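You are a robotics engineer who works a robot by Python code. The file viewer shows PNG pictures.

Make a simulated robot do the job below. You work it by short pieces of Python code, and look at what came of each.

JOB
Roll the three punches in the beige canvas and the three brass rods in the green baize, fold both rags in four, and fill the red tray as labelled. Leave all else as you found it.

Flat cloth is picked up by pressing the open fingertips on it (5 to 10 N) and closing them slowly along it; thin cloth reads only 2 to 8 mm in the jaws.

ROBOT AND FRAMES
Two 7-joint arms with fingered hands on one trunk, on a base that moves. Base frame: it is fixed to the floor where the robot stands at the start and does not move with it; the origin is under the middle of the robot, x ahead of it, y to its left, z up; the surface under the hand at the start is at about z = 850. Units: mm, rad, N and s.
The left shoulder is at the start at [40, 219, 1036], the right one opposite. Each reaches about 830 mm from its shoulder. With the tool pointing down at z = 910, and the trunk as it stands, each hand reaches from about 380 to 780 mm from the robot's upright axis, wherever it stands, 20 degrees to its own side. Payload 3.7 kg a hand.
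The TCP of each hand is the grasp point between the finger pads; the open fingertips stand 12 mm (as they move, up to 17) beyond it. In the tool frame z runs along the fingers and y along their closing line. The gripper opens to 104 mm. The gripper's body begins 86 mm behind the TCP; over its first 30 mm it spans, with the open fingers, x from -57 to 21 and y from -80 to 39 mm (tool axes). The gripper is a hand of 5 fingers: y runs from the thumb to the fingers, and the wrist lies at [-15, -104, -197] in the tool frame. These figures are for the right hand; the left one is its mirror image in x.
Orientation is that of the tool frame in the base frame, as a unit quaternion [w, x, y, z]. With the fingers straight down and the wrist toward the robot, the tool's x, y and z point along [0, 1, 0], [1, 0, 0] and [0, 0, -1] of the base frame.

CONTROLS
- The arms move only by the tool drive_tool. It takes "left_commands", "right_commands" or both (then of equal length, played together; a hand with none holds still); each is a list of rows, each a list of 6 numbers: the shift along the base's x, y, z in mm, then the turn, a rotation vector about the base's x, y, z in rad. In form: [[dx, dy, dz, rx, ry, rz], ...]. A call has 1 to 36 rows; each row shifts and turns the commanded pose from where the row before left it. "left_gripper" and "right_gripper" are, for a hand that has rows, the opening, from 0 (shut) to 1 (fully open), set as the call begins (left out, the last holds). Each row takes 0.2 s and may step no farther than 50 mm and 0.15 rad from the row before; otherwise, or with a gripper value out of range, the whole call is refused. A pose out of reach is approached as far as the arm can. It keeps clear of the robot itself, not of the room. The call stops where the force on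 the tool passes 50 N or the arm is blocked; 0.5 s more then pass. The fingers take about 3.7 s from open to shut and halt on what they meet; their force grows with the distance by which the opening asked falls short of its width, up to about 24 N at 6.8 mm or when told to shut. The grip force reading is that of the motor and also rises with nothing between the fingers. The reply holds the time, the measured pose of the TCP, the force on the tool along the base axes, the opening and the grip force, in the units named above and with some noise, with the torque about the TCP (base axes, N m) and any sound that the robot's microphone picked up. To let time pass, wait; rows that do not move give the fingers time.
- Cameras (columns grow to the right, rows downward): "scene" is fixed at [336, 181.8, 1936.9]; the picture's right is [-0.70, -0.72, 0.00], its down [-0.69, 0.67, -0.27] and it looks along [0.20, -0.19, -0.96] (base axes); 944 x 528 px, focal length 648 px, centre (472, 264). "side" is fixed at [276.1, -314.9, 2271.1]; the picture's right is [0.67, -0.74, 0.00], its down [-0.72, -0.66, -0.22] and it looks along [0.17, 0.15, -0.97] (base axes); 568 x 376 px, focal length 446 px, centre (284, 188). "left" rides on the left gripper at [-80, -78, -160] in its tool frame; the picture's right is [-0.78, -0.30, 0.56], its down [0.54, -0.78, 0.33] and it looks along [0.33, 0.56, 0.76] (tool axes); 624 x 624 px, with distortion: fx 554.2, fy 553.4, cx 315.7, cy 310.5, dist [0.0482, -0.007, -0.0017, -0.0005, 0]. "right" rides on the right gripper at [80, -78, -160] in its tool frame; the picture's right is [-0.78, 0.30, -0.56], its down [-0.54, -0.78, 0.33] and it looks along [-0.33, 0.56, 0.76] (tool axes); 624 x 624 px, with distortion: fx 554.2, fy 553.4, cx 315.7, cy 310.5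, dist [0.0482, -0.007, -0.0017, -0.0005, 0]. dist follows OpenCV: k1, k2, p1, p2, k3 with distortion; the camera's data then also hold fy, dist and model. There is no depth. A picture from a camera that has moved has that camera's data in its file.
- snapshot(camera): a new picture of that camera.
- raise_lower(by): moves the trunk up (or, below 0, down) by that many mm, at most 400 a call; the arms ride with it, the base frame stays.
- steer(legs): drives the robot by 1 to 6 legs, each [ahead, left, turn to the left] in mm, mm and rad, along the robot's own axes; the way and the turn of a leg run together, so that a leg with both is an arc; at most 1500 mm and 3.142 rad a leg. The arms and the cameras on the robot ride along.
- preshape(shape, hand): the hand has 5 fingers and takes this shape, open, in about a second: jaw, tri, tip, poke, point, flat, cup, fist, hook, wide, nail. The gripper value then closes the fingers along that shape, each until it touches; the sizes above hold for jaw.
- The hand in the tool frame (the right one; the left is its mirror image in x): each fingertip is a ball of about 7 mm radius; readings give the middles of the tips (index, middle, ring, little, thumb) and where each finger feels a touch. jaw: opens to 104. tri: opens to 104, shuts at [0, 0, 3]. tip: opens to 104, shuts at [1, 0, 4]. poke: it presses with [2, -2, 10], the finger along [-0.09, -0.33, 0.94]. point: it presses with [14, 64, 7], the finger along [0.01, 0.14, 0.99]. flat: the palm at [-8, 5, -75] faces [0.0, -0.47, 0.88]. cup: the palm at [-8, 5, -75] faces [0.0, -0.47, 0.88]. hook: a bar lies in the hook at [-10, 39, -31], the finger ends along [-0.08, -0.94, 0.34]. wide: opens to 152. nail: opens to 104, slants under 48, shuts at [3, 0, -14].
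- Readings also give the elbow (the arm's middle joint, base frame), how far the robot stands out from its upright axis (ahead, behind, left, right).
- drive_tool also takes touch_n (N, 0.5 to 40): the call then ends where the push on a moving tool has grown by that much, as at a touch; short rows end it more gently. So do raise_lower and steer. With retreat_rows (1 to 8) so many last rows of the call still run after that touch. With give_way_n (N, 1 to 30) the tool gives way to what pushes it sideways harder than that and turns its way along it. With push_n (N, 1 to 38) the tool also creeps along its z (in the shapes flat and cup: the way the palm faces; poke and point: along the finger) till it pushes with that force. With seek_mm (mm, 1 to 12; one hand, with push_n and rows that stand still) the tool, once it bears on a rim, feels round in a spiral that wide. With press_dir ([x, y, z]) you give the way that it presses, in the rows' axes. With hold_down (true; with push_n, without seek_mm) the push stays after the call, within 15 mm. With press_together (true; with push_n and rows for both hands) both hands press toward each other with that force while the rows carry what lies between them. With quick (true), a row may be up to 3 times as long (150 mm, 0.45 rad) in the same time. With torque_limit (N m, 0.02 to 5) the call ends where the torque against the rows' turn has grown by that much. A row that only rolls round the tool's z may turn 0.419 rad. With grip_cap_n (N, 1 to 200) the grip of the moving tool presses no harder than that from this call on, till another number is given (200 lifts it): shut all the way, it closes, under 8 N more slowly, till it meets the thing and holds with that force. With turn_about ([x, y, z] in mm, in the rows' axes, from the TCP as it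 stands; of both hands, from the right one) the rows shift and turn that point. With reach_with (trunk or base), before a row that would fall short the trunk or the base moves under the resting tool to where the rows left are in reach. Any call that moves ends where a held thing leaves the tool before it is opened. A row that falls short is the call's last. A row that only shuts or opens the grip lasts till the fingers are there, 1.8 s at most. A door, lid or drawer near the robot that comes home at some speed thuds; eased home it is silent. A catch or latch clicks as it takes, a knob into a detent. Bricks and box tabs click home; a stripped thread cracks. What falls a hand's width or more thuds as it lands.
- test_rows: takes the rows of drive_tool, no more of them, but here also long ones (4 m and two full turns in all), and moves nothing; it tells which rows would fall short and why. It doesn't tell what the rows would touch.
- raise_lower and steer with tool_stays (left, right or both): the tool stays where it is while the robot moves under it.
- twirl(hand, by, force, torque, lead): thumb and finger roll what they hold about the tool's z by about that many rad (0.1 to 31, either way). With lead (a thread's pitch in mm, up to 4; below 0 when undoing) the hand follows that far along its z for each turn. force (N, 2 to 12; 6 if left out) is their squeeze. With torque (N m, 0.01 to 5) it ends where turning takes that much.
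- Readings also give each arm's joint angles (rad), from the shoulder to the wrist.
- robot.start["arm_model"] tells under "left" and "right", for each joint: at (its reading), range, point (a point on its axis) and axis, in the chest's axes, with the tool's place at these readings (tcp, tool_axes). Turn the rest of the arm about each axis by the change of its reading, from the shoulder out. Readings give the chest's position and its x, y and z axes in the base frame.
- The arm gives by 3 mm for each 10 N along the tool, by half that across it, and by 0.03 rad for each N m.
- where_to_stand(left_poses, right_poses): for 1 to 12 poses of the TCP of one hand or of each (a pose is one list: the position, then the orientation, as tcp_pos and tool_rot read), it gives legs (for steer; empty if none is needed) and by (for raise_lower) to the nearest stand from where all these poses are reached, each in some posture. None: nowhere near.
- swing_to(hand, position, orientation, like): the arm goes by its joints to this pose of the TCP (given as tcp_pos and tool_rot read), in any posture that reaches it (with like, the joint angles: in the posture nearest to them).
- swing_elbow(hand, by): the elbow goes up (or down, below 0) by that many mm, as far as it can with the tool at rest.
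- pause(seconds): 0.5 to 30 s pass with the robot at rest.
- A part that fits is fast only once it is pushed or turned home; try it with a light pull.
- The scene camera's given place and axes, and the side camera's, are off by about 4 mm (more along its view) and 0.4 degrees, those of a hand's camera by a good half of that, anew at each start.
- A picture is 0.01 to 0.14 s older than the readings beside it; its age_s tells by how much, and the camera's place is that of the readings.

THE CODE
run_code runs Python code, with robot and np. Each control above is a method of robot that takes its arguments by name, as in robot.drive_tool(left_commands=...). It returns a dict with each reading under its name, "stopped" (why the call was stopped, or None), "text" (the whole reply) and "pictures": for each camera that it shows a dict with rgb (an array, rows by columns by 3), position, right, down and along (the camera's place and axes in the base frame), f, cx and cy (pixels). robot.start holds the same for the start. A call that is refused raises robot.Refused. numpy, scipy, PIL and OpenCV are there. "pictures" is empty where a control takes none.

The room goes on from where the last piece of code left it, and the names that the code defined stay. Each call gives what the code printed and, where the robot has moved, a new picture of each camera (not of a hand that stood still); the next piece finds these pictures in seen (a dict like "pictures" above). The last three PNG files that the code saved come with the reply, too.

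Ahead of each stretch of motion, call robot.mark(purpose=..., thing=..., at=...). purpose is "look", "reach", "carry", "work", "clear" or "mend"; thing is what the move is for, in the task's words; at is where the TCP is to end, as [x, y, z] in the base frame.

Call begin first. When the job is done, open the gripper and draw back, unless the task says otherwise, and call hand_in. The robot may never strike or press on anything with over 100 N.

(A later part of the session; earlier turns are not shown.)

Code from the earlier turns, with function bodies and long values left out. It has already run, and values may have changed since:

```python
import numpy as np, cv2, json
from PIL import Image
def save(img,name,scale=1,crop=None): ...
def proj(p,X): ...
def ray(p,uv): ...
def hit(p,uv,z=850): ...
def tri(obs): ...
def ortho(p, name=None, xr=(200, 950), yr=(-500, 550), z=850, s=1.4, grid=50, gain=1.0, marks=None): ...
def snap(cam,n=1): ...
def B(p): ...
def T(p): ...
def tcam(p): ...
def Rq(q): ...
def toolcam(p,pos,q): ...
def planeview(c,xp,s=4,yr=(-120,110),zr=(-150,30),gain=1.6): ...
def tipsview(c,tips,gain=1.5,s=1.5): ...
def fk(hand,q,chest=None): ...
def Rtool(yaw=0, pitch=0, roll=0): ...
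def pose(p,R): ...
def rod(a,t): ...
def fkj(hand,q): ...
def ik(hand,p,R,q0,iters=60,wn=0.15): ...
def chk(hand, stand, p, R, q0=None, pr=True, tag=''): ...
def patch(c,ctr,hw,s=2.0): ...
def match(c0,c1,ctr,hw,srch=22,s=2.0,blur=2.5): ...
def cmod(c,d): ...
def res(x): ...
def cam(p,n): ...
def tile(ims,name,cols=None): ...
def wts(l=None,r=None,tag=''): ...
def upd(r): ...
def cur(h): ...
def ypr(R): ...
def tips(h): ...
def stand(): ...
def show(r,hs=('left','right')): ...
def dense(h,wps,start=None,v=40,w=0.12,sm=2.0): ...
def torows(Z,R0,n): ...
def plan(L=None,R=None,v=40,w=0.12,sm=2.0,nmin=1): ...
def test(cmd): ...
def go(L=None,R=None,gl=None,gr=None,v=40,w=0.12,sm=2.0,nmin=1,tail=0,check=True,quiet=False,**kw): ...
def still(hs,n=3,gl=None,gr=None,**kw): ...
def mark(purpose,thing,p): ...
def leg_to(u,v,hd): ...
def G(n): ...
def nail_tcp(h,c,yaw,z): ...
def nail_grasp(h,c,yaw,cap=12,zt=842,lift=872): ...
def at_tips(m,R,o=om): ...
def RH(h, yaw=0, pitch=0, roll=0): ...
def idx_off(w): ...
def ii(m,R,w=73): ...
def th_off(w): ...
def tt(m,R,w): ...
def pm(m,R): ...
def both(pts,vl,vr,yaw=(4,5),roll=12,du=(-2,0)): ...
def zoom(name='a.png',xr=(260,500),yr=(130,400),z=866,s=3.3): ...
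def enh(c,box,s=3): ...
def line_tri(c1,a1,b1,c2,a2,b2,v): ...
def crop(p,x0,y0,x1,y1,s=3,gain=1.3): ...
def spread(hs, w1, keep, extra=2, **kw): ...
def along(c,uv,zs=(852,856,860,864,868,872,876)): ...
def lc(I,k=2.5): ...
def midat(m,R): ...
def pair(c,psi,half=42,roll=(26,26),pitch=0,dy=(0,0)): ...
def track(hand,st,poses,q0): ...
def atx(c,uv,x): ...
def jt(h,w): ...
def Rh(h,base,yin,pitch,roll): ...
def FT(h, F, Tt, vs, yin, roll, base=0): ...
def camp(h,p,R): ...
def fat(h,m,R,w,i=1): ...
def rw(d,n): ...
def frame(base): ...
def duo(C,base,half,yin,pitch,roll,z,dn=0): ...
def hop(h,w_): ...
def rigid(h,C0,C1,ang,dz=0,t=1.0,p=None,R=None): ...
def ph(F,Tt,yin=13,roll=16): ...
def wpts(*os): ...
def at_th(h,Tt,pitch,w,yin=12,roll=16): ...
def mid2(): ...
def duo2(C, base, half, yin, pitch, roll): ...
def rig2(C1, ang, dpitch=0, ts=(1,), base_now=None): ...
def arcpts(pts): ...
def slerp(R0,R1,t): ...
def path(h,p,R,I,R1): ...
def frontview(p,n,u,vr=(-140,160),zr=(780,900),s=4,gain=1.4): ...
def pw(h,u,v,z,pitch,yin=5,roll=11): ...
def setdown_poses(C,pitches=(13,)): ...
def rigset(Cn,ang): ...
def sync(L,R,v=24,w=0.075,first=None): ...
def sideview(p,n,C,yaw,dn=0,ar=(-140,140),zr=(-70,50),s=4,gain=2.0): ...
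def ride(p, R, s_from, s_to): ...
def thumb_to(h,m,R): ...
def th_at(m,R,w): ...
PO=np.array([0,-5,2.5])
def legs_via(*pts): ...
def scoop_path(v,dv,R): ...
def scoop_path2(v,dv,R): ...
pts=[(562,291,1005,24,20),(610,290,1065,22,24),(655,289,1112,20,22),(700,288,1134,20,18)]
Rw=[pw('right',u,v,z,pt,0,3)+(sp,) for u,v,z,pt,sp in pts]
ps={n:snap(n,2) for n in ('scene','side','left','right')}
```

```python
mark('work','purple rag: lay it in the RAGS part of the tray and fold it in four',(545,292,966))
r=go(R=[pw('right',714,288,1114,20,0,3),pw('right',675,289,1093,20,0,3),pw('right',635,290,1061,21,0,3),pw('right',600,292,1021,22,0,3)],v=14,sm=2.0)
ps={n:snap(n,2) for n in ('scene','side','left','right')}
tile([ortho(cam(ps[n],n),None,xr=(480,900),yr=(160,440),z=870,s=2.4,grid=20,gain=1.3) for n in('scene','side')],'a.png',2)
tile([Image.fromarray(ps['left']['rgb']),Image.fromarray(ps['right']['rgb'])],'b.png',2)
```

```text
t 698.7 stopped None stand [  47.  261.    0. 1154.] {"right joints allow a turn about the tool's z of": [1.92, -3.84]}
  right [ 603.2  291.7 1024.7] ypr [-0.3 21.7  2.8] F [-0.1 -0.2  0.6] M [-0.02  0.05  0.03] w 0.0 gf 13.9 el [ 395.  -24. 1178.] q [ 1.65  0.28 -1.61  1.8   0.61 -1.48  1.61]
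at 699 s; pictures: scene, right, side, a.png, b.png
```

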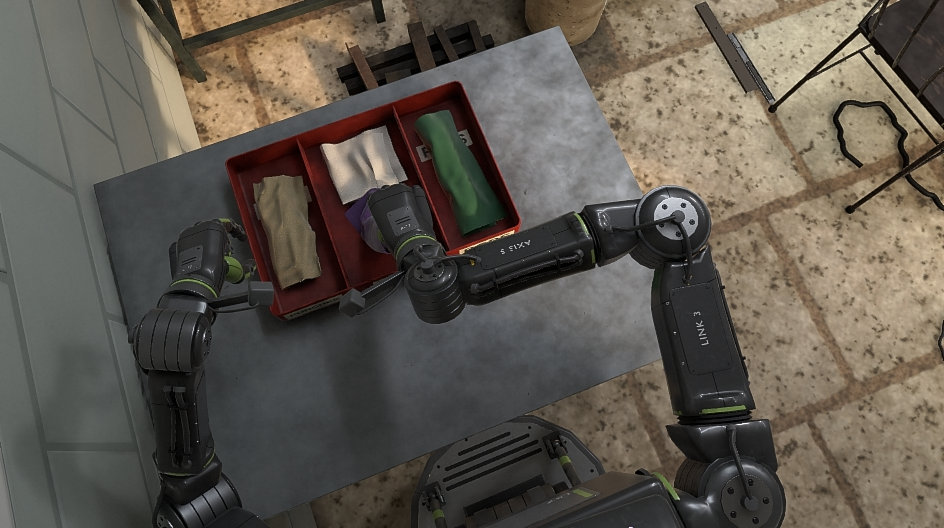

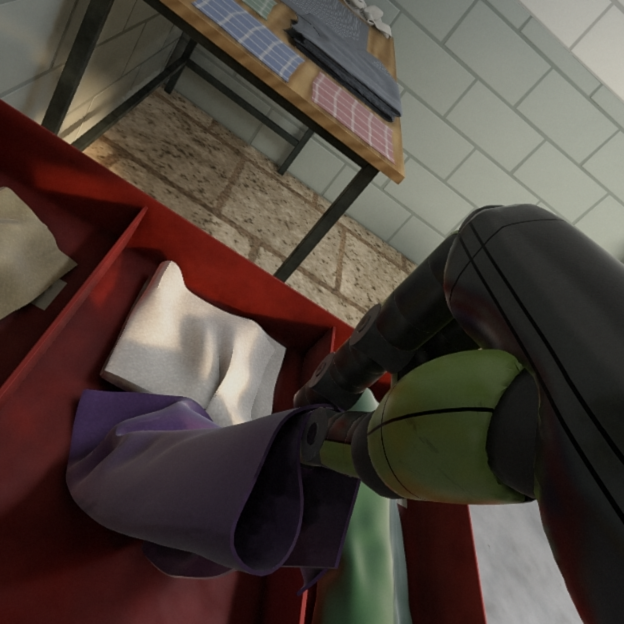

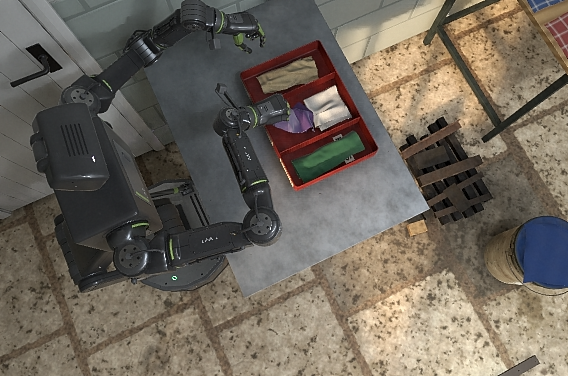

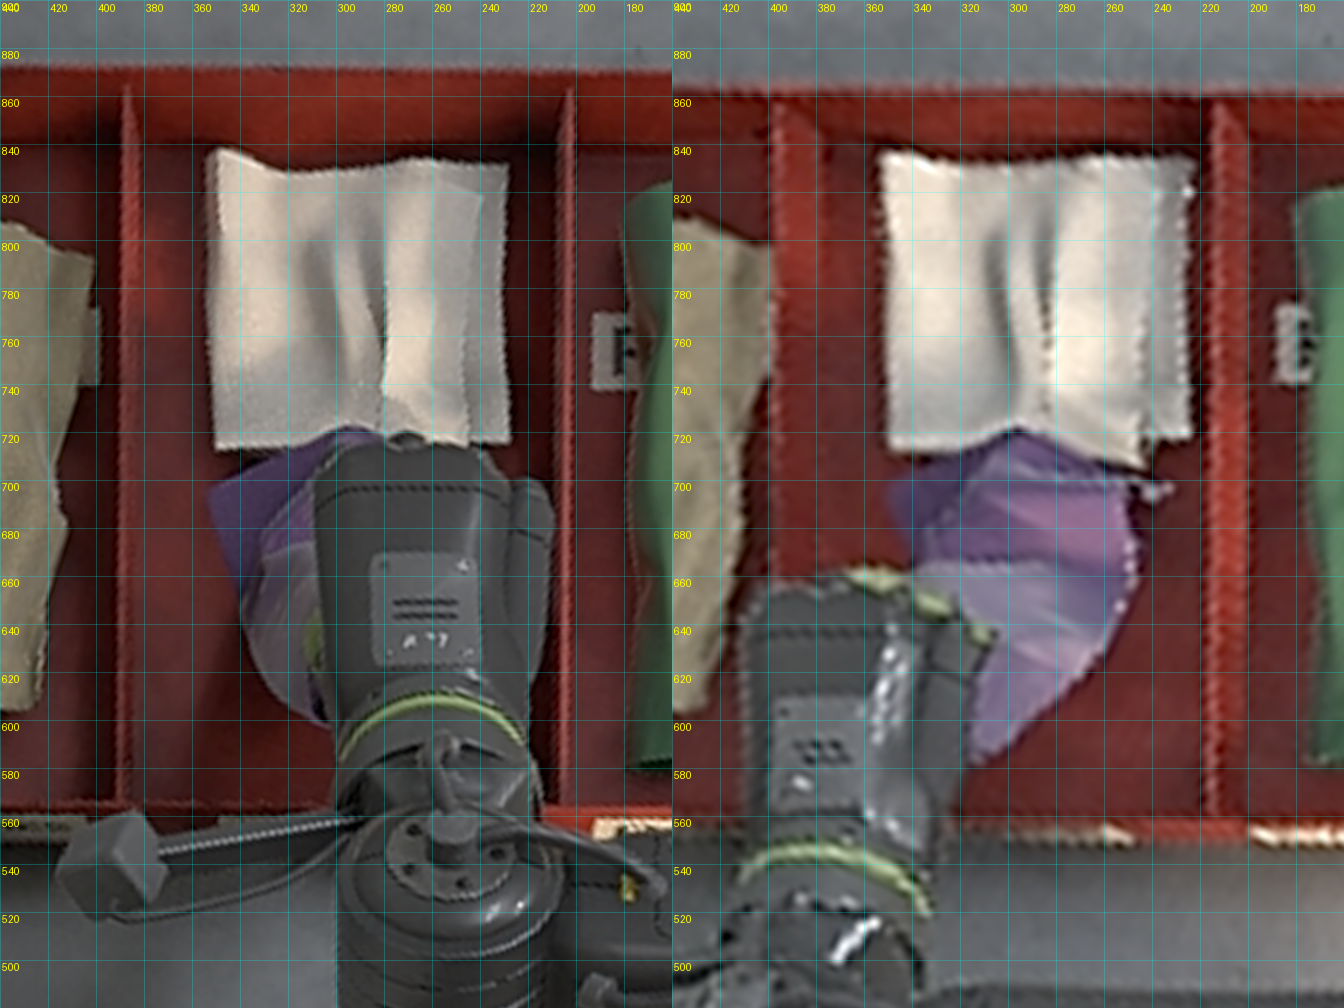

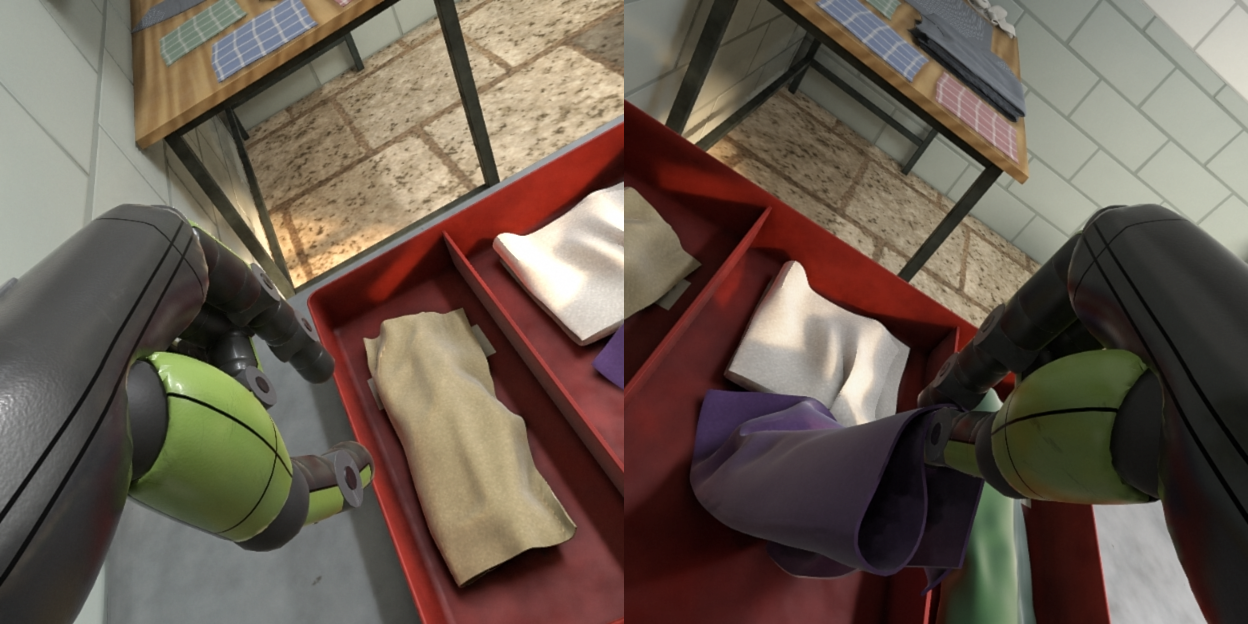

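```python
ps={n:snap(n,4) for n in ('scene','side','right')}
tile([crop(ps['right'],30,340,400,624,s=2.6,gain=1.8),crop(ps['side'],255,85,345,155,s=10.5,gain=1.3)],'a.png',2)
```

```text
at 699 s; pictures: a.png
```

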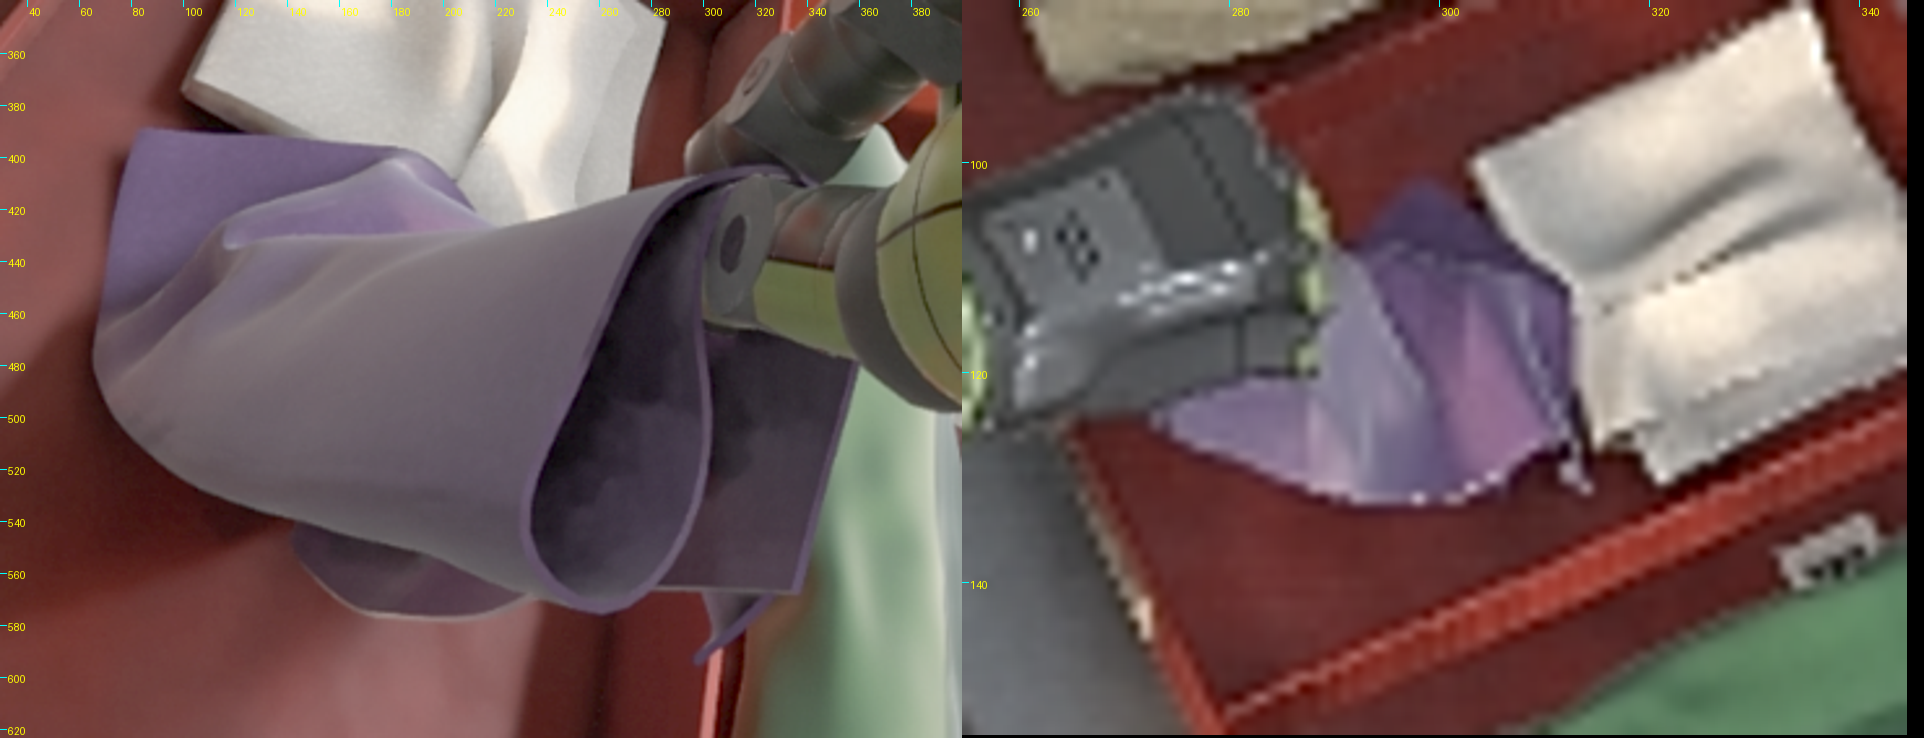

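```python
r=go(R=[pw('right',563,292,981,24,0,3),pw('right',543,292,965,25,0,3)],v=14,sm=2.0)
ps={n:snap(n,3) for n in ('scene','side','right')}
tile([ortho(cam(ps[n],n),None,xr=(500,860),yr=(180,420),z=862,s=2.7,grid=20,gain=1.4) for n in('scene','side','right')],'a.png',3)
```

```text
t 701.4 stopped None stand [  47.  261.    0. 1156.] {"right joints allow a turn about the tool's z of": [1.396, -1.571]}
  right [545.9 291.6 969. ] ypr [ 0.2 25.   3.1] F [-0.2 -0.5  0.9] M [0.01 0.07 0.06] w 0.0 gf 14.3 el [ 396.  -25. 1144.] q [ 1.54  0.29 -1.72  2.02  0.4  -1.61  1.8 ]
at 702 s; pictures: scene, right, side, a.png
```

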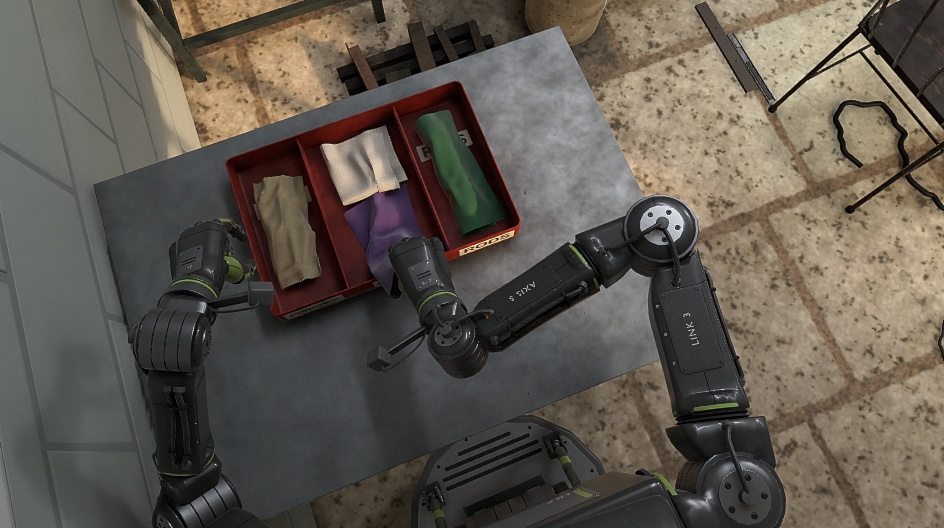

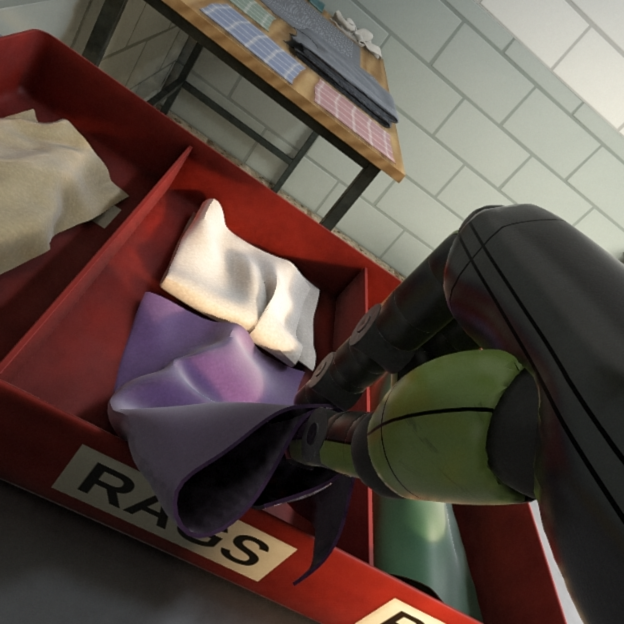

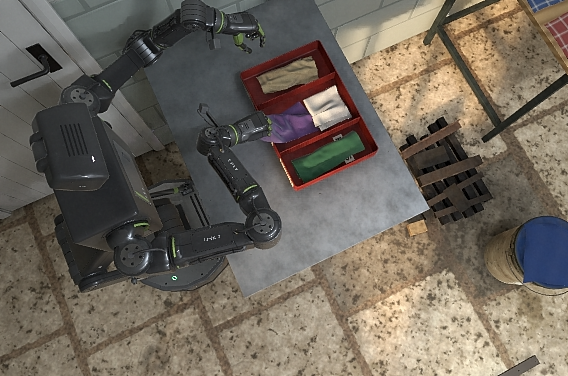

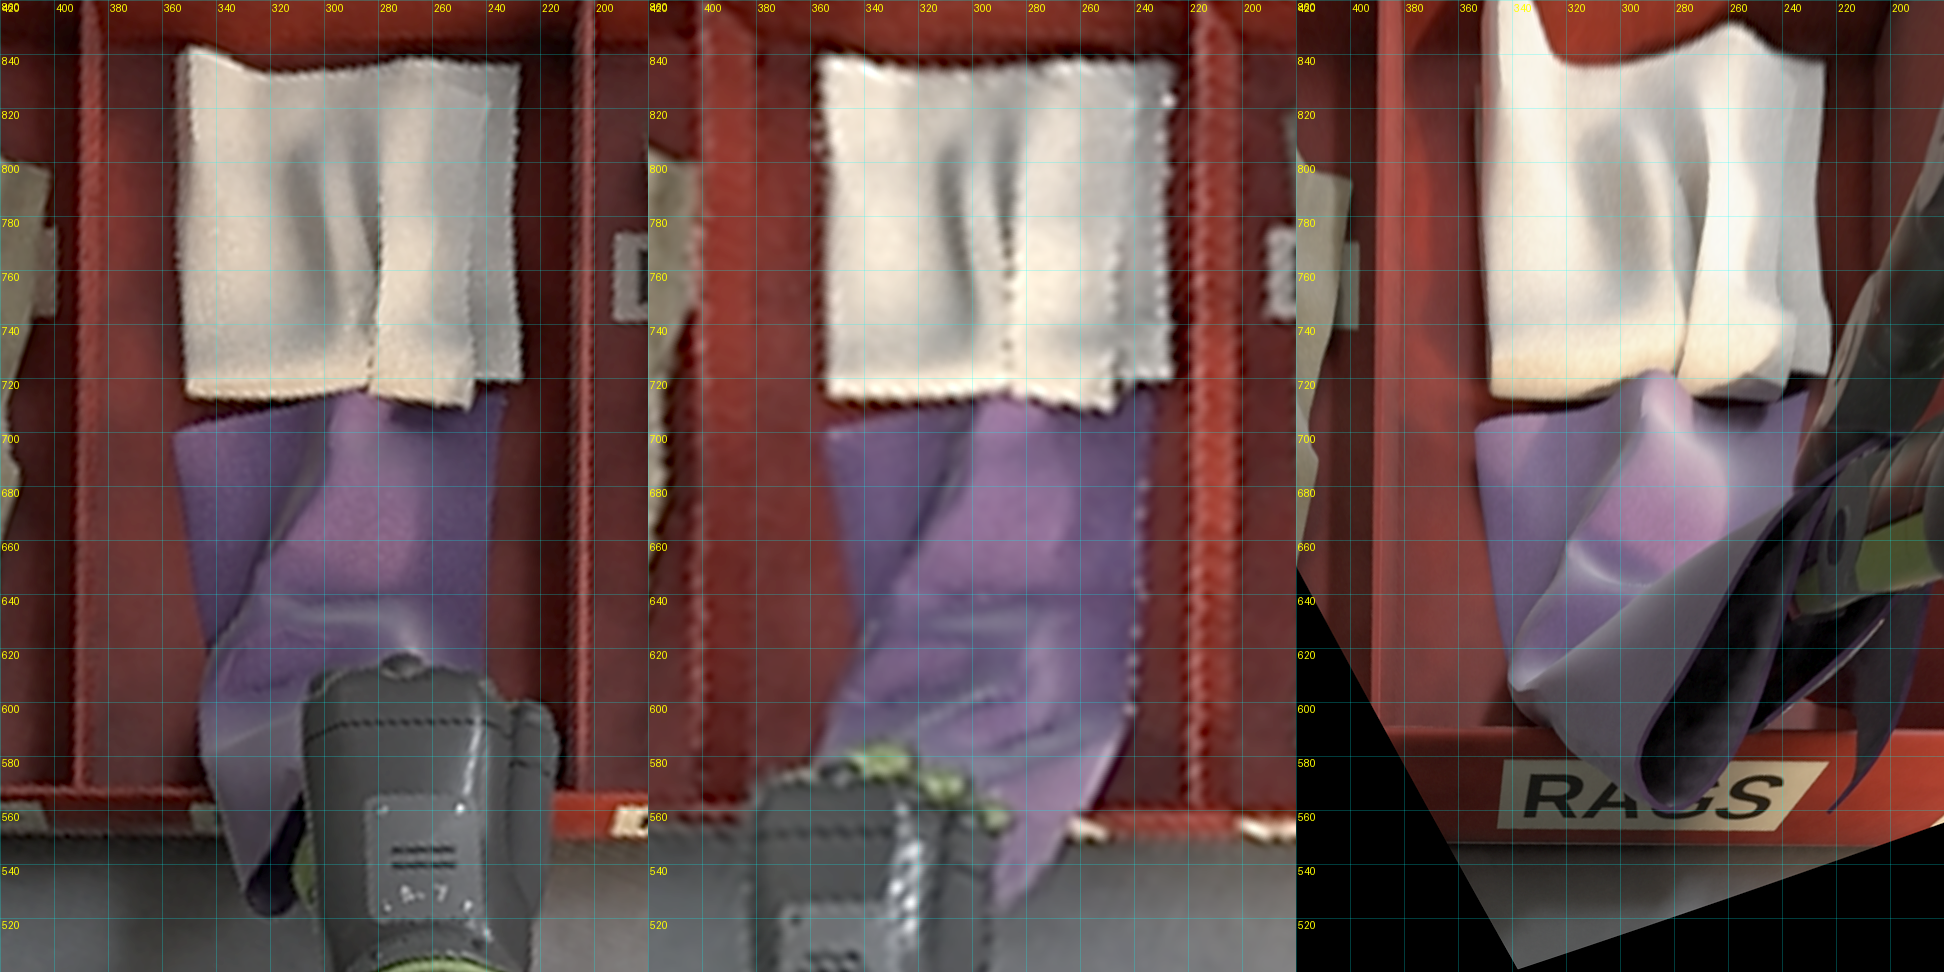

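```python
mark('work','purple rag: second fold in the RAGS part of the tray',(652,294,936))
r=go(R=[pw('right',534,292,962,25,0,3),pw('right',570,293,968,18,1,2),pw('right',613,294,960,8,1,2),pw('right',645,294,938,1,1,2)],v=13,sm=1.5)
ps={n:snap(n,3) for n in ('scene','side','right')}
tile([ortho(cam(ps[n],n),None,xr=(500,860),yr=(180,420),z=862,s=2.7,grid=20,gain=1.4) for n in('scene','side','right')],'a.png',3)
```

```text
t 704.4 stopped None stand [  47.  261.    0. 1152.] {"right joints allow a turn about the tool's z of": [1.222, -1.571]}
  right [650.2 294.9 941.2] ypr [1.  0.8 2.2] F [-0.4 -0.4  0.5] M [ 0.02 -0.03  0.03] w 0.0 gf 14.0 el [ 402.   10. 1147.] q [ 1.55  0.18 -1.59  1.32  0.95 -1.25  1.25]
at 705 s; pictures: scene, right, side, a.png
```

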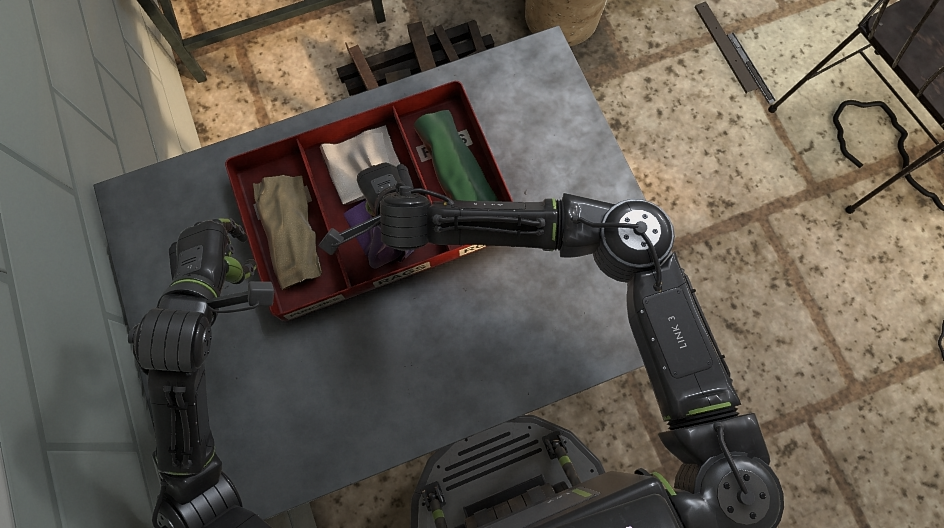

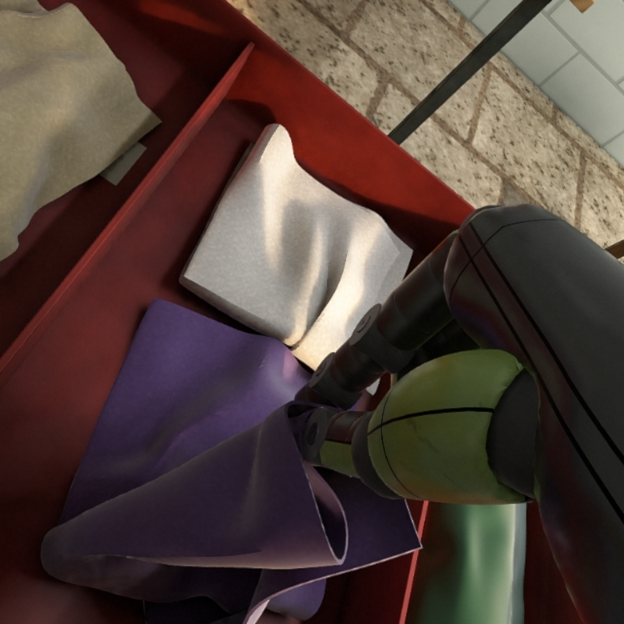

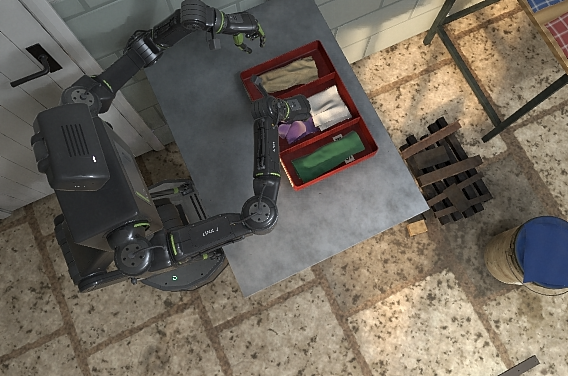

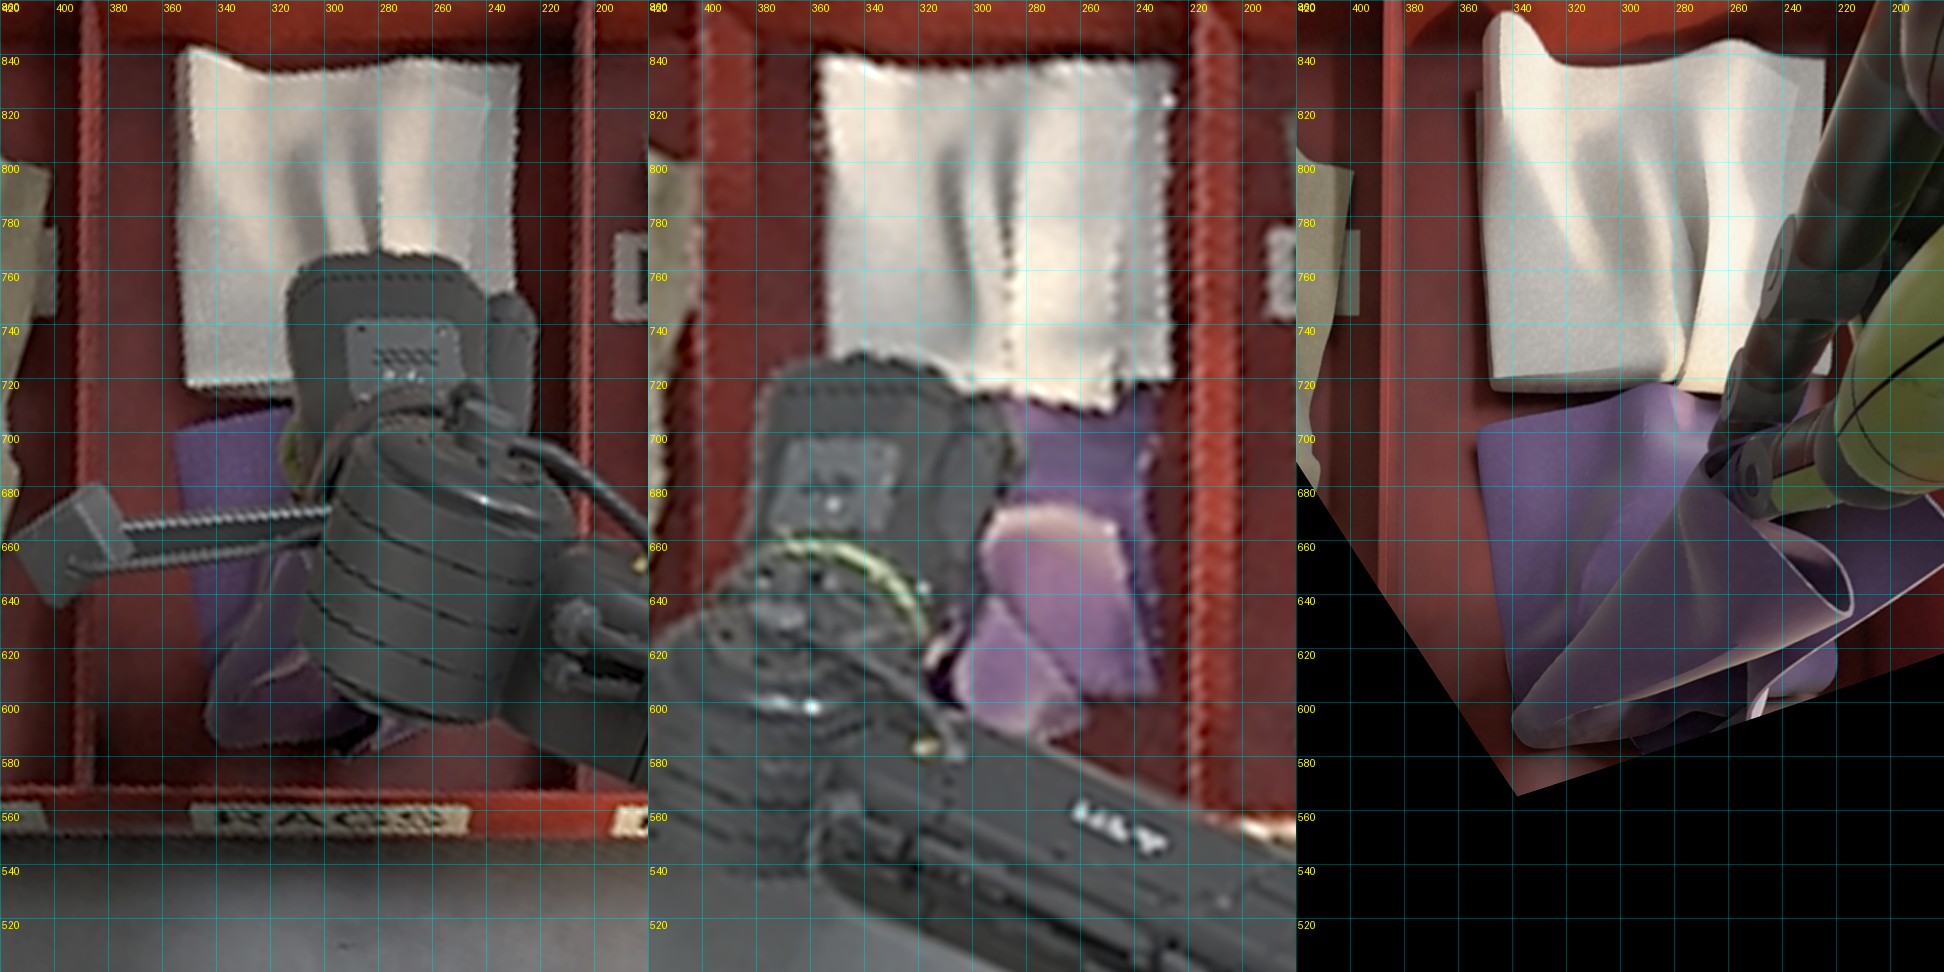

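```python
ps={n:snap(n,4) for n in ('scene','side','right','left')}
tile([crop(ps['right'],20,280,450,624,s=2.2,gain=1.9),crop(ps['side'],265,95,335,155,s=12.5,gain=1.3)],'a.png',2)
tile([crop(ps['scene'],330,185,440,285,s=8,gain=1.8),crop(ps['left'],424,250,624,624,s=2.1,gain=1.6)],'b.png',2)
```

```text
at 705 s; pictures: a.png, b.png
```

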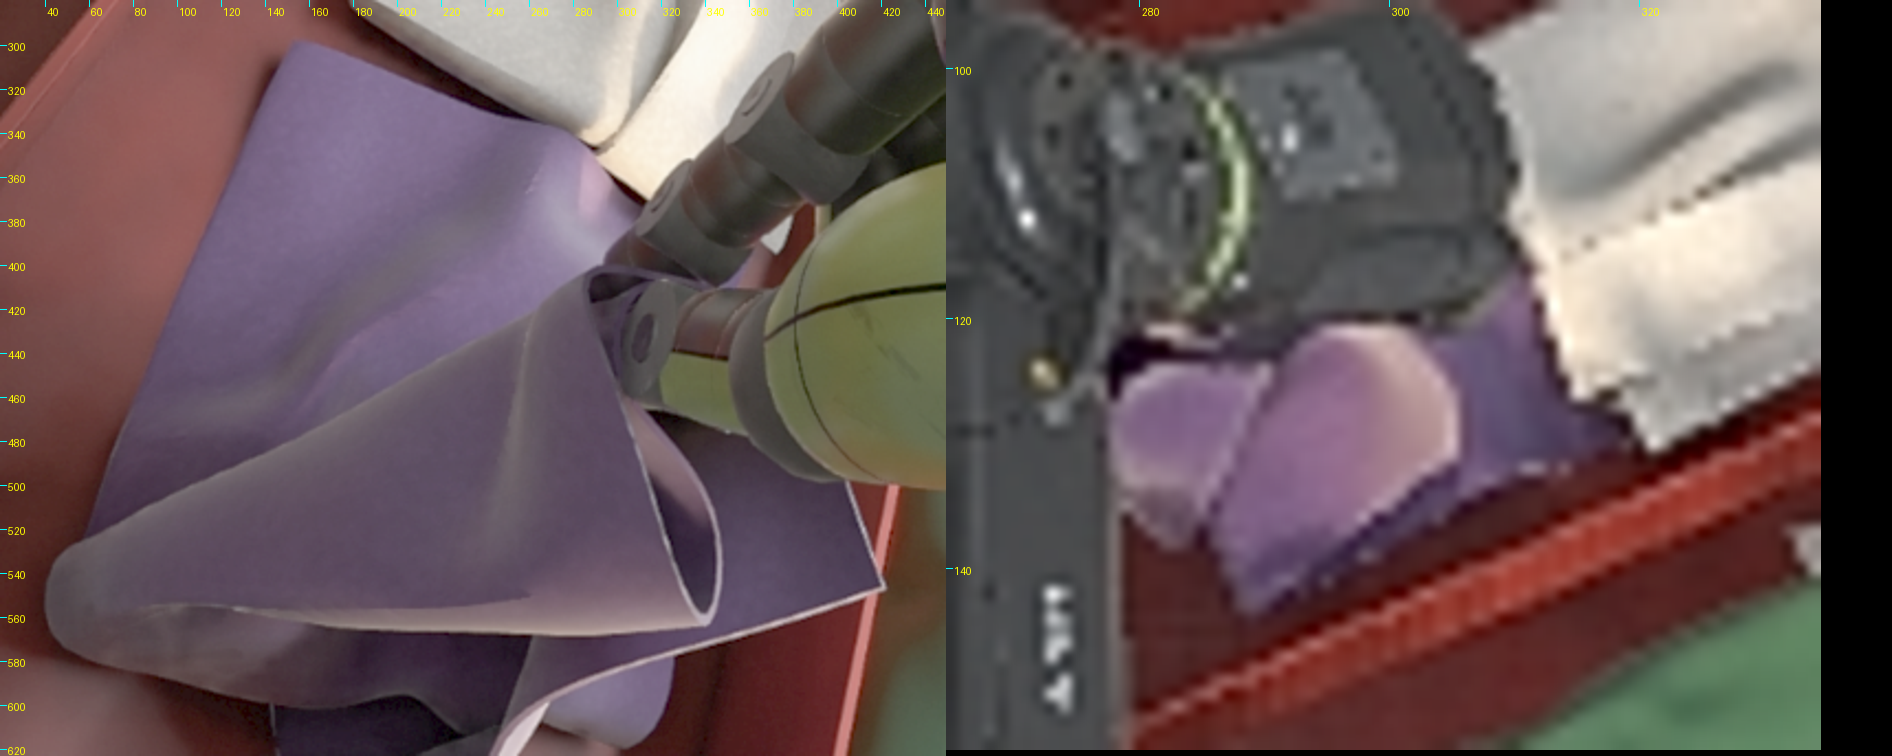

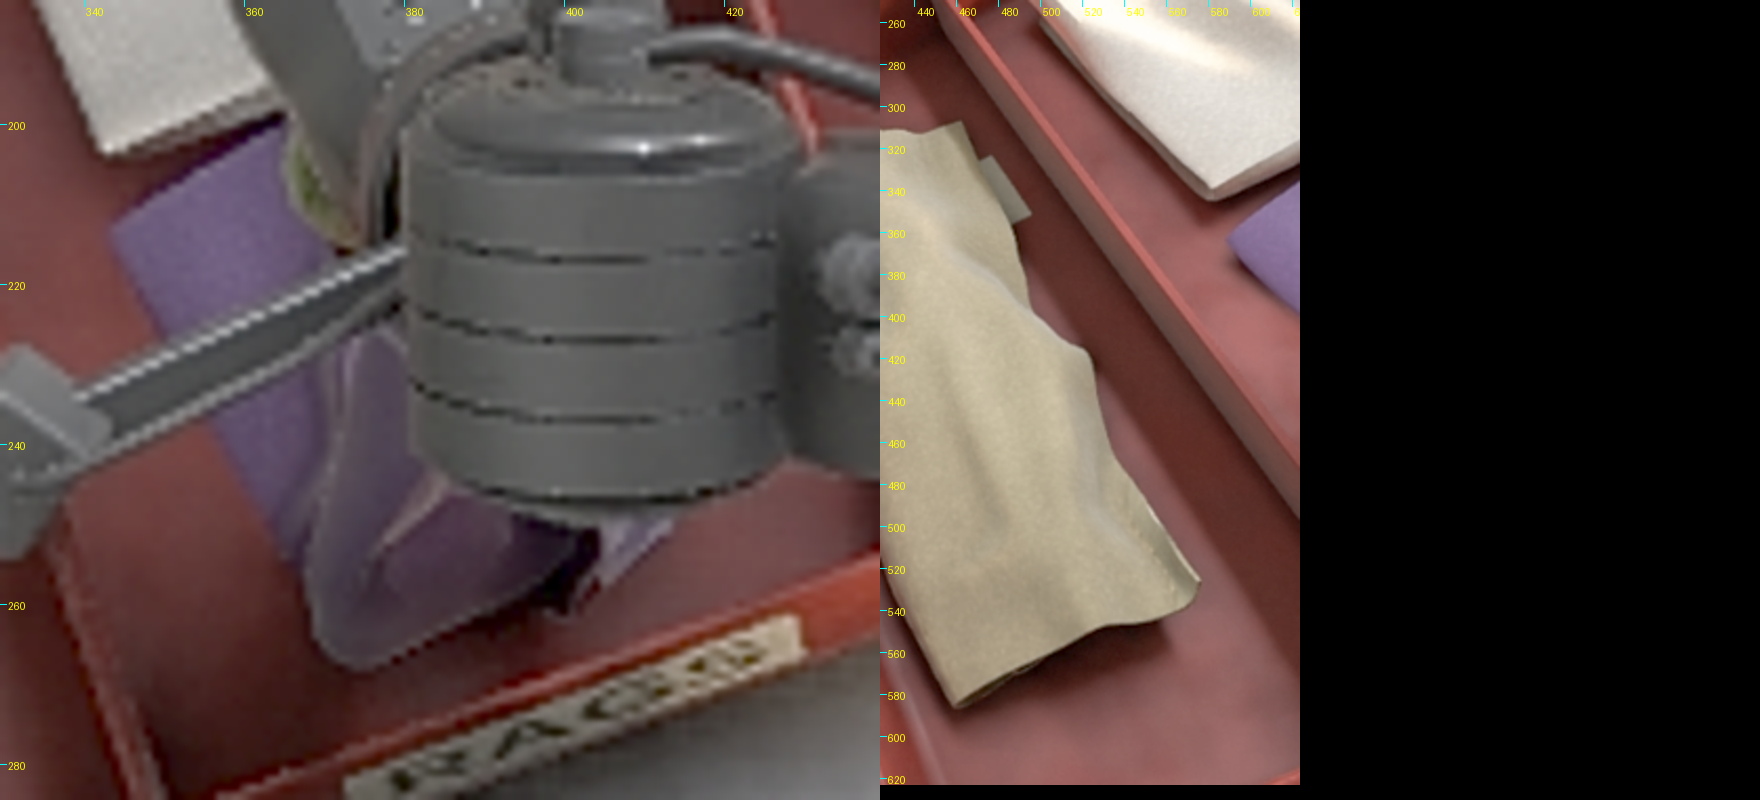

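```python
cr=cam(ps['right'],'right'); cs=cam(ps['side'],'side'); cc=cam(ps['scene'],'scene')
p,R=cur('right'); pin=p+R@PO; print(pin, cr['position'])
def sph(c,uv,ctr,rad):
    d=ray(c,np.array(uv,float)); o=c['position']-ctr
    b=o@d; D=b*b-(o@o-rad*rad)
    if D<0: return ('miss',np.round(c['position']+d*(-b),0))
    return [np.round(c['position']+d*(-b+s*np.sqrt(D)),0) for s in(-1,1)]
for nm,uv in(('foldcorner',(340,562)),('opencorner',(420,545))):
    for rad in (45,55,65):
        s=sph(cr,uv,pin,rad); print(nm,rad,s, [np.round(proj(cs,x),0) for x in s if not isinstance(x,str)],[np.round(proj(cc,x),0) for x in s if not isinstance(x,str)])
print(np.round(proj(cs,pin)),np.round(proj(cc,pin)))
print(tips('right'))
```

```text
[645.19866145 294.93090705 938.63039414] [ 568.16204157  366.43867771 1102.6       ]
foldcorner 45 [array([609., 271., 950.]), array([611., 266., 942.])] [array([285., 123.]), array([287., 125.])] [array([401., 225.]), array([404., 224.])]
foldcorner 55 [array([603., 285., 972.]), array([617., 252., 920.])] [array([282., 118.]), array([290., 131.])] [array([392., 227.]), array([412., 223.])]
foldcorner 65 [array([600., 293., 985.]), array([621., 244., 907.])] [array([280., 114.]), array([292., 134.])] [array([387., 227.]), array([416., 222.])]
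opencorner 45 ('miss', array([621., 253., 963.])) [array([291., 125.])] [array([408., 212.])]
opencorner 55 [array([618., 259., 970.]), array([623., 248., 957.])] [array([290., 123.]), array([293., 127.])] [array([404., 213.]), array([411., 211.])]
opencorner 65 [array([611., 275., 990.]), array([631., 232., 937.])] [array([286., 117.]), array([297., 132.])] [array([395., 216.]), array([419., 208.])]
[292. 114.] [380. 213.]
[[ 654.92244623  296.11899194  935.70696059]
 [ 646.21432864  284.4035599   999.08627377]
 [ 644.83916385  266.63890319 1004.88160756]
 [ 643.96841971  255.33329555 1009.53403064]
 [ 642.35357031  293.45970791  936.53253105]]
at 705 s; pictures: none, as the robot has not moved
```

```python
mark('work','purple rag: second fold, swing the curled corner out',(660,302,934))
r=go(R=[pw('right',656,302,932,-8,-35,2)],v=13,w=0.11,sm=1.5)
ps={n:snap(n,3) for n in ('scene','side','right')}
tile([crop(ps['right'],0,230,480,624,s=1.9,gain=1.9),crop(ps['side'],265,90,335,150,s=12.5,gain=1.3)],'a.png',2)
tile([crop(ps['scene'],330,175,440,285,s=7,gain=1.8)],'b.png',1)
```

```text
t 707.1 stopped None stand [  47.  261.    0. 1152.] {"right joints allow a turn about the tool's z of": [0.349, -1.92]}
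  right [660.5 298.4 933.1] ypr [-35.2  -7.6   1.6] F [-0.9 -0.6  0.3] M [ 0.07 -0.1   0.05] w 0.0 gf 14.1 el [ 400.   94. 1142.] q [ 1.53 -0.09 -1.53  0.87  1.   -1.56  1.59]
at 708 s; pictures: scene, right, side, a.png, b.png
```

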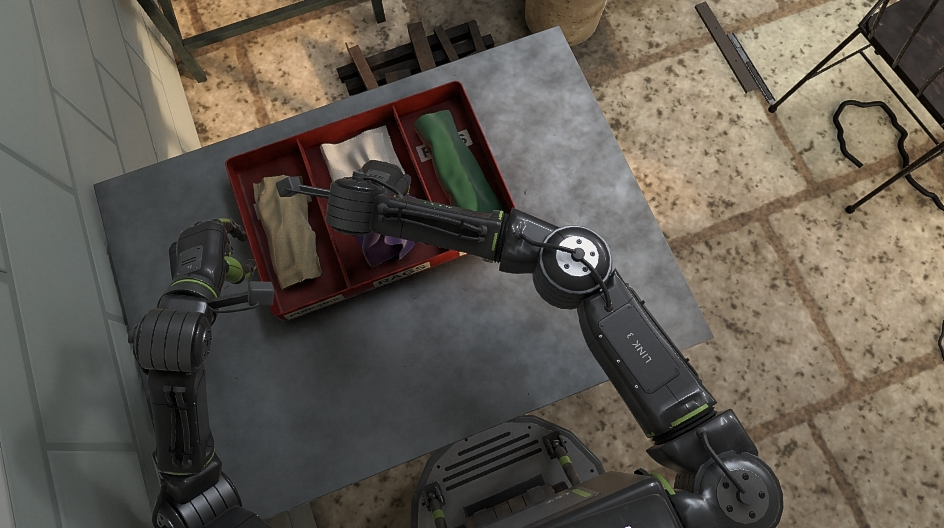

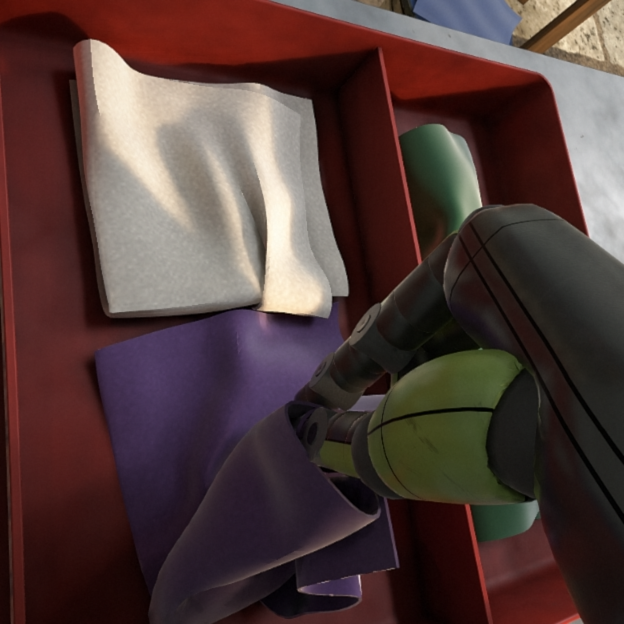

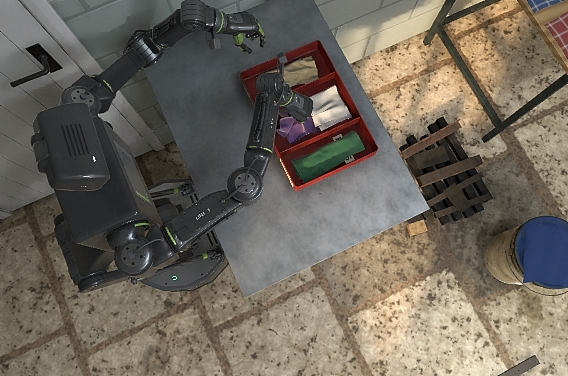

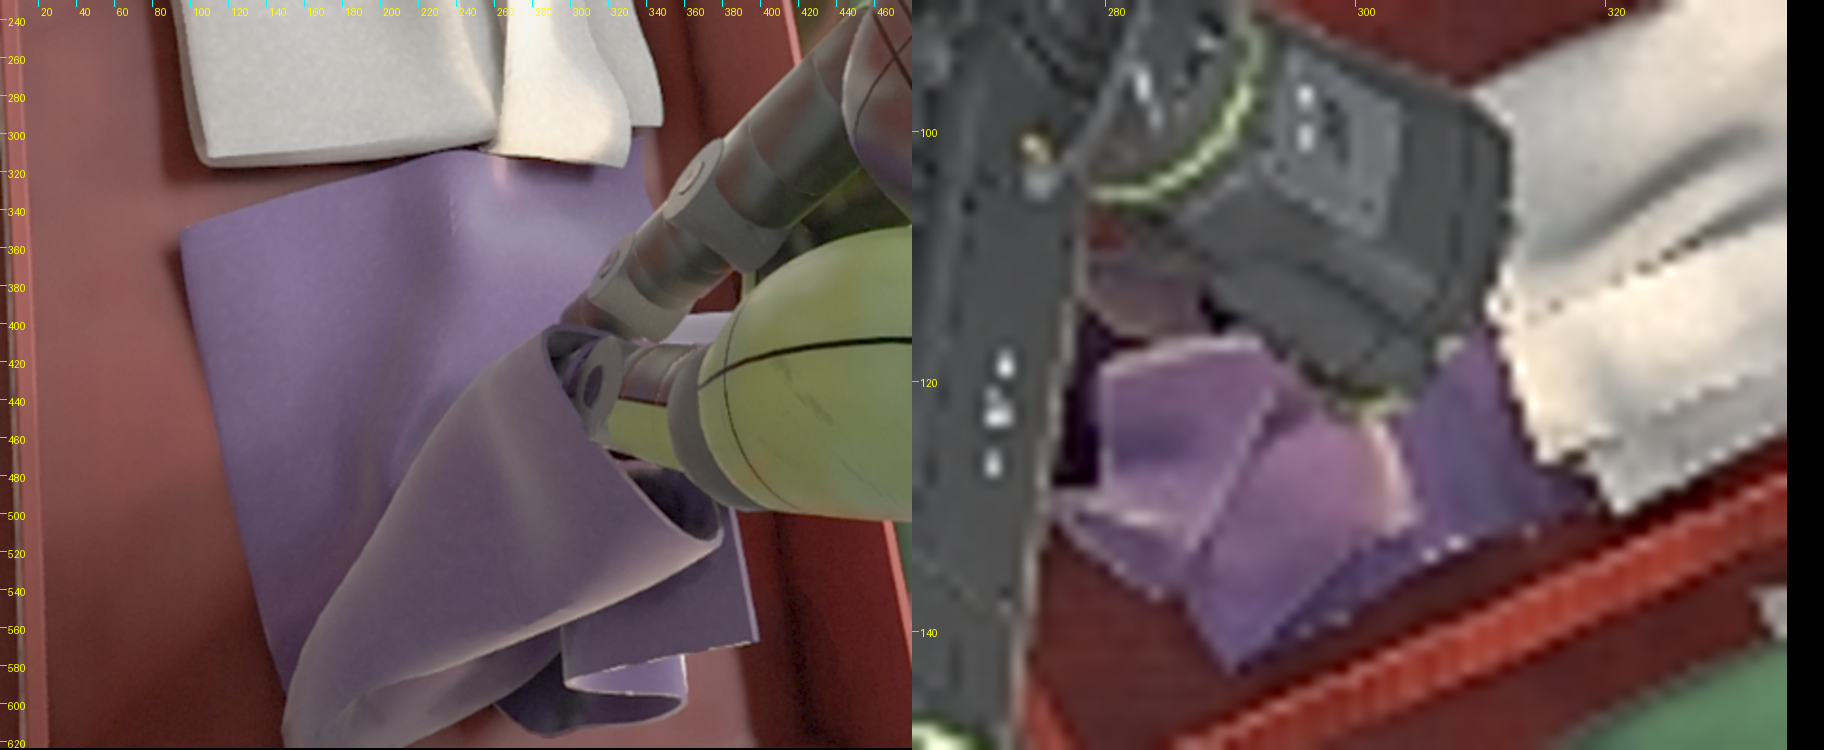

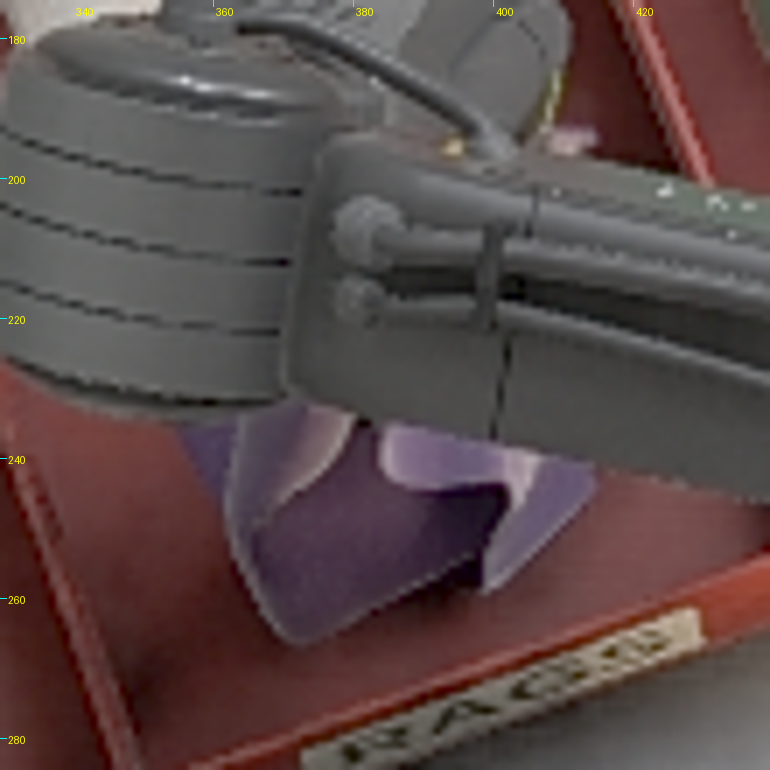

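```python
cr=cam(ps['right'],'right'); cs=cam(ps['side'],'side'); cc=cam(ps['scene'],'scene')
def T3(*o): 
    X,e=tri([(c,np.array(uv,float)) for c,uv in o]); return np.round(X,0),e
print('A',T3((cr,(398,567)),(cs,(293,121))))
print('B',T3((cr,(298,590)),(cs,(279.5,120)),(cc,(384,242))))
print('C',T3((cr,(358,595)),(cs,(285,131)),(cc,(403,244))))
print('D',T3((cr,(263,601)),(cs,(275.5,129.5)),(cc,(399,259))))
print('D2',T3((cr,(290,616)),(cs,(275.5,129.5)),(cc,(399,259))))
p,R=cur('right'); pin=p+R@PO
for rad in (45,55,65): print(rad,sph(cr,(378,512),pin,rad))
tile([ortho(c,None,xr=(540,760),yr=(200,400),z=858,s=3.2,grid=20,gain=1.7) for c in (cc,cs,cr)],'a.png',3)
```

```text
A (array([621., 275., 948.]), [array([  8.5, -48.1]), array([-4.7,  0. ])])
B (array([603., 303., 917.]), [array([-2.2, -2.1]), array([-0.3, -0.6]), array([ 1.6, -0.1])])
C (array([596., 271., 903.]), [array([ -3.8, -19.1]), array([-3.4, -0.8]), array([ 3. , -2.8])])
D (array([585., 294., 863.]), [array([0.1, 3. ]), array([0.2, 0.5]), array([-1. , -0.3])])
D2 (array([581., 291., 878.]), [array([-3.8,  2.6]), array([-0.4,  0.1]), array([ 0.5, -1.5])])
45 [array([630., 299., 968.]), array([622., 273., 929.])]
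55 [array([632., 308., 980.]), array([619., 264., 916.])]
65 [array([635., 315., 991.]), array([617., 257., 906.])]
at 708 s; pictures: a.png
```

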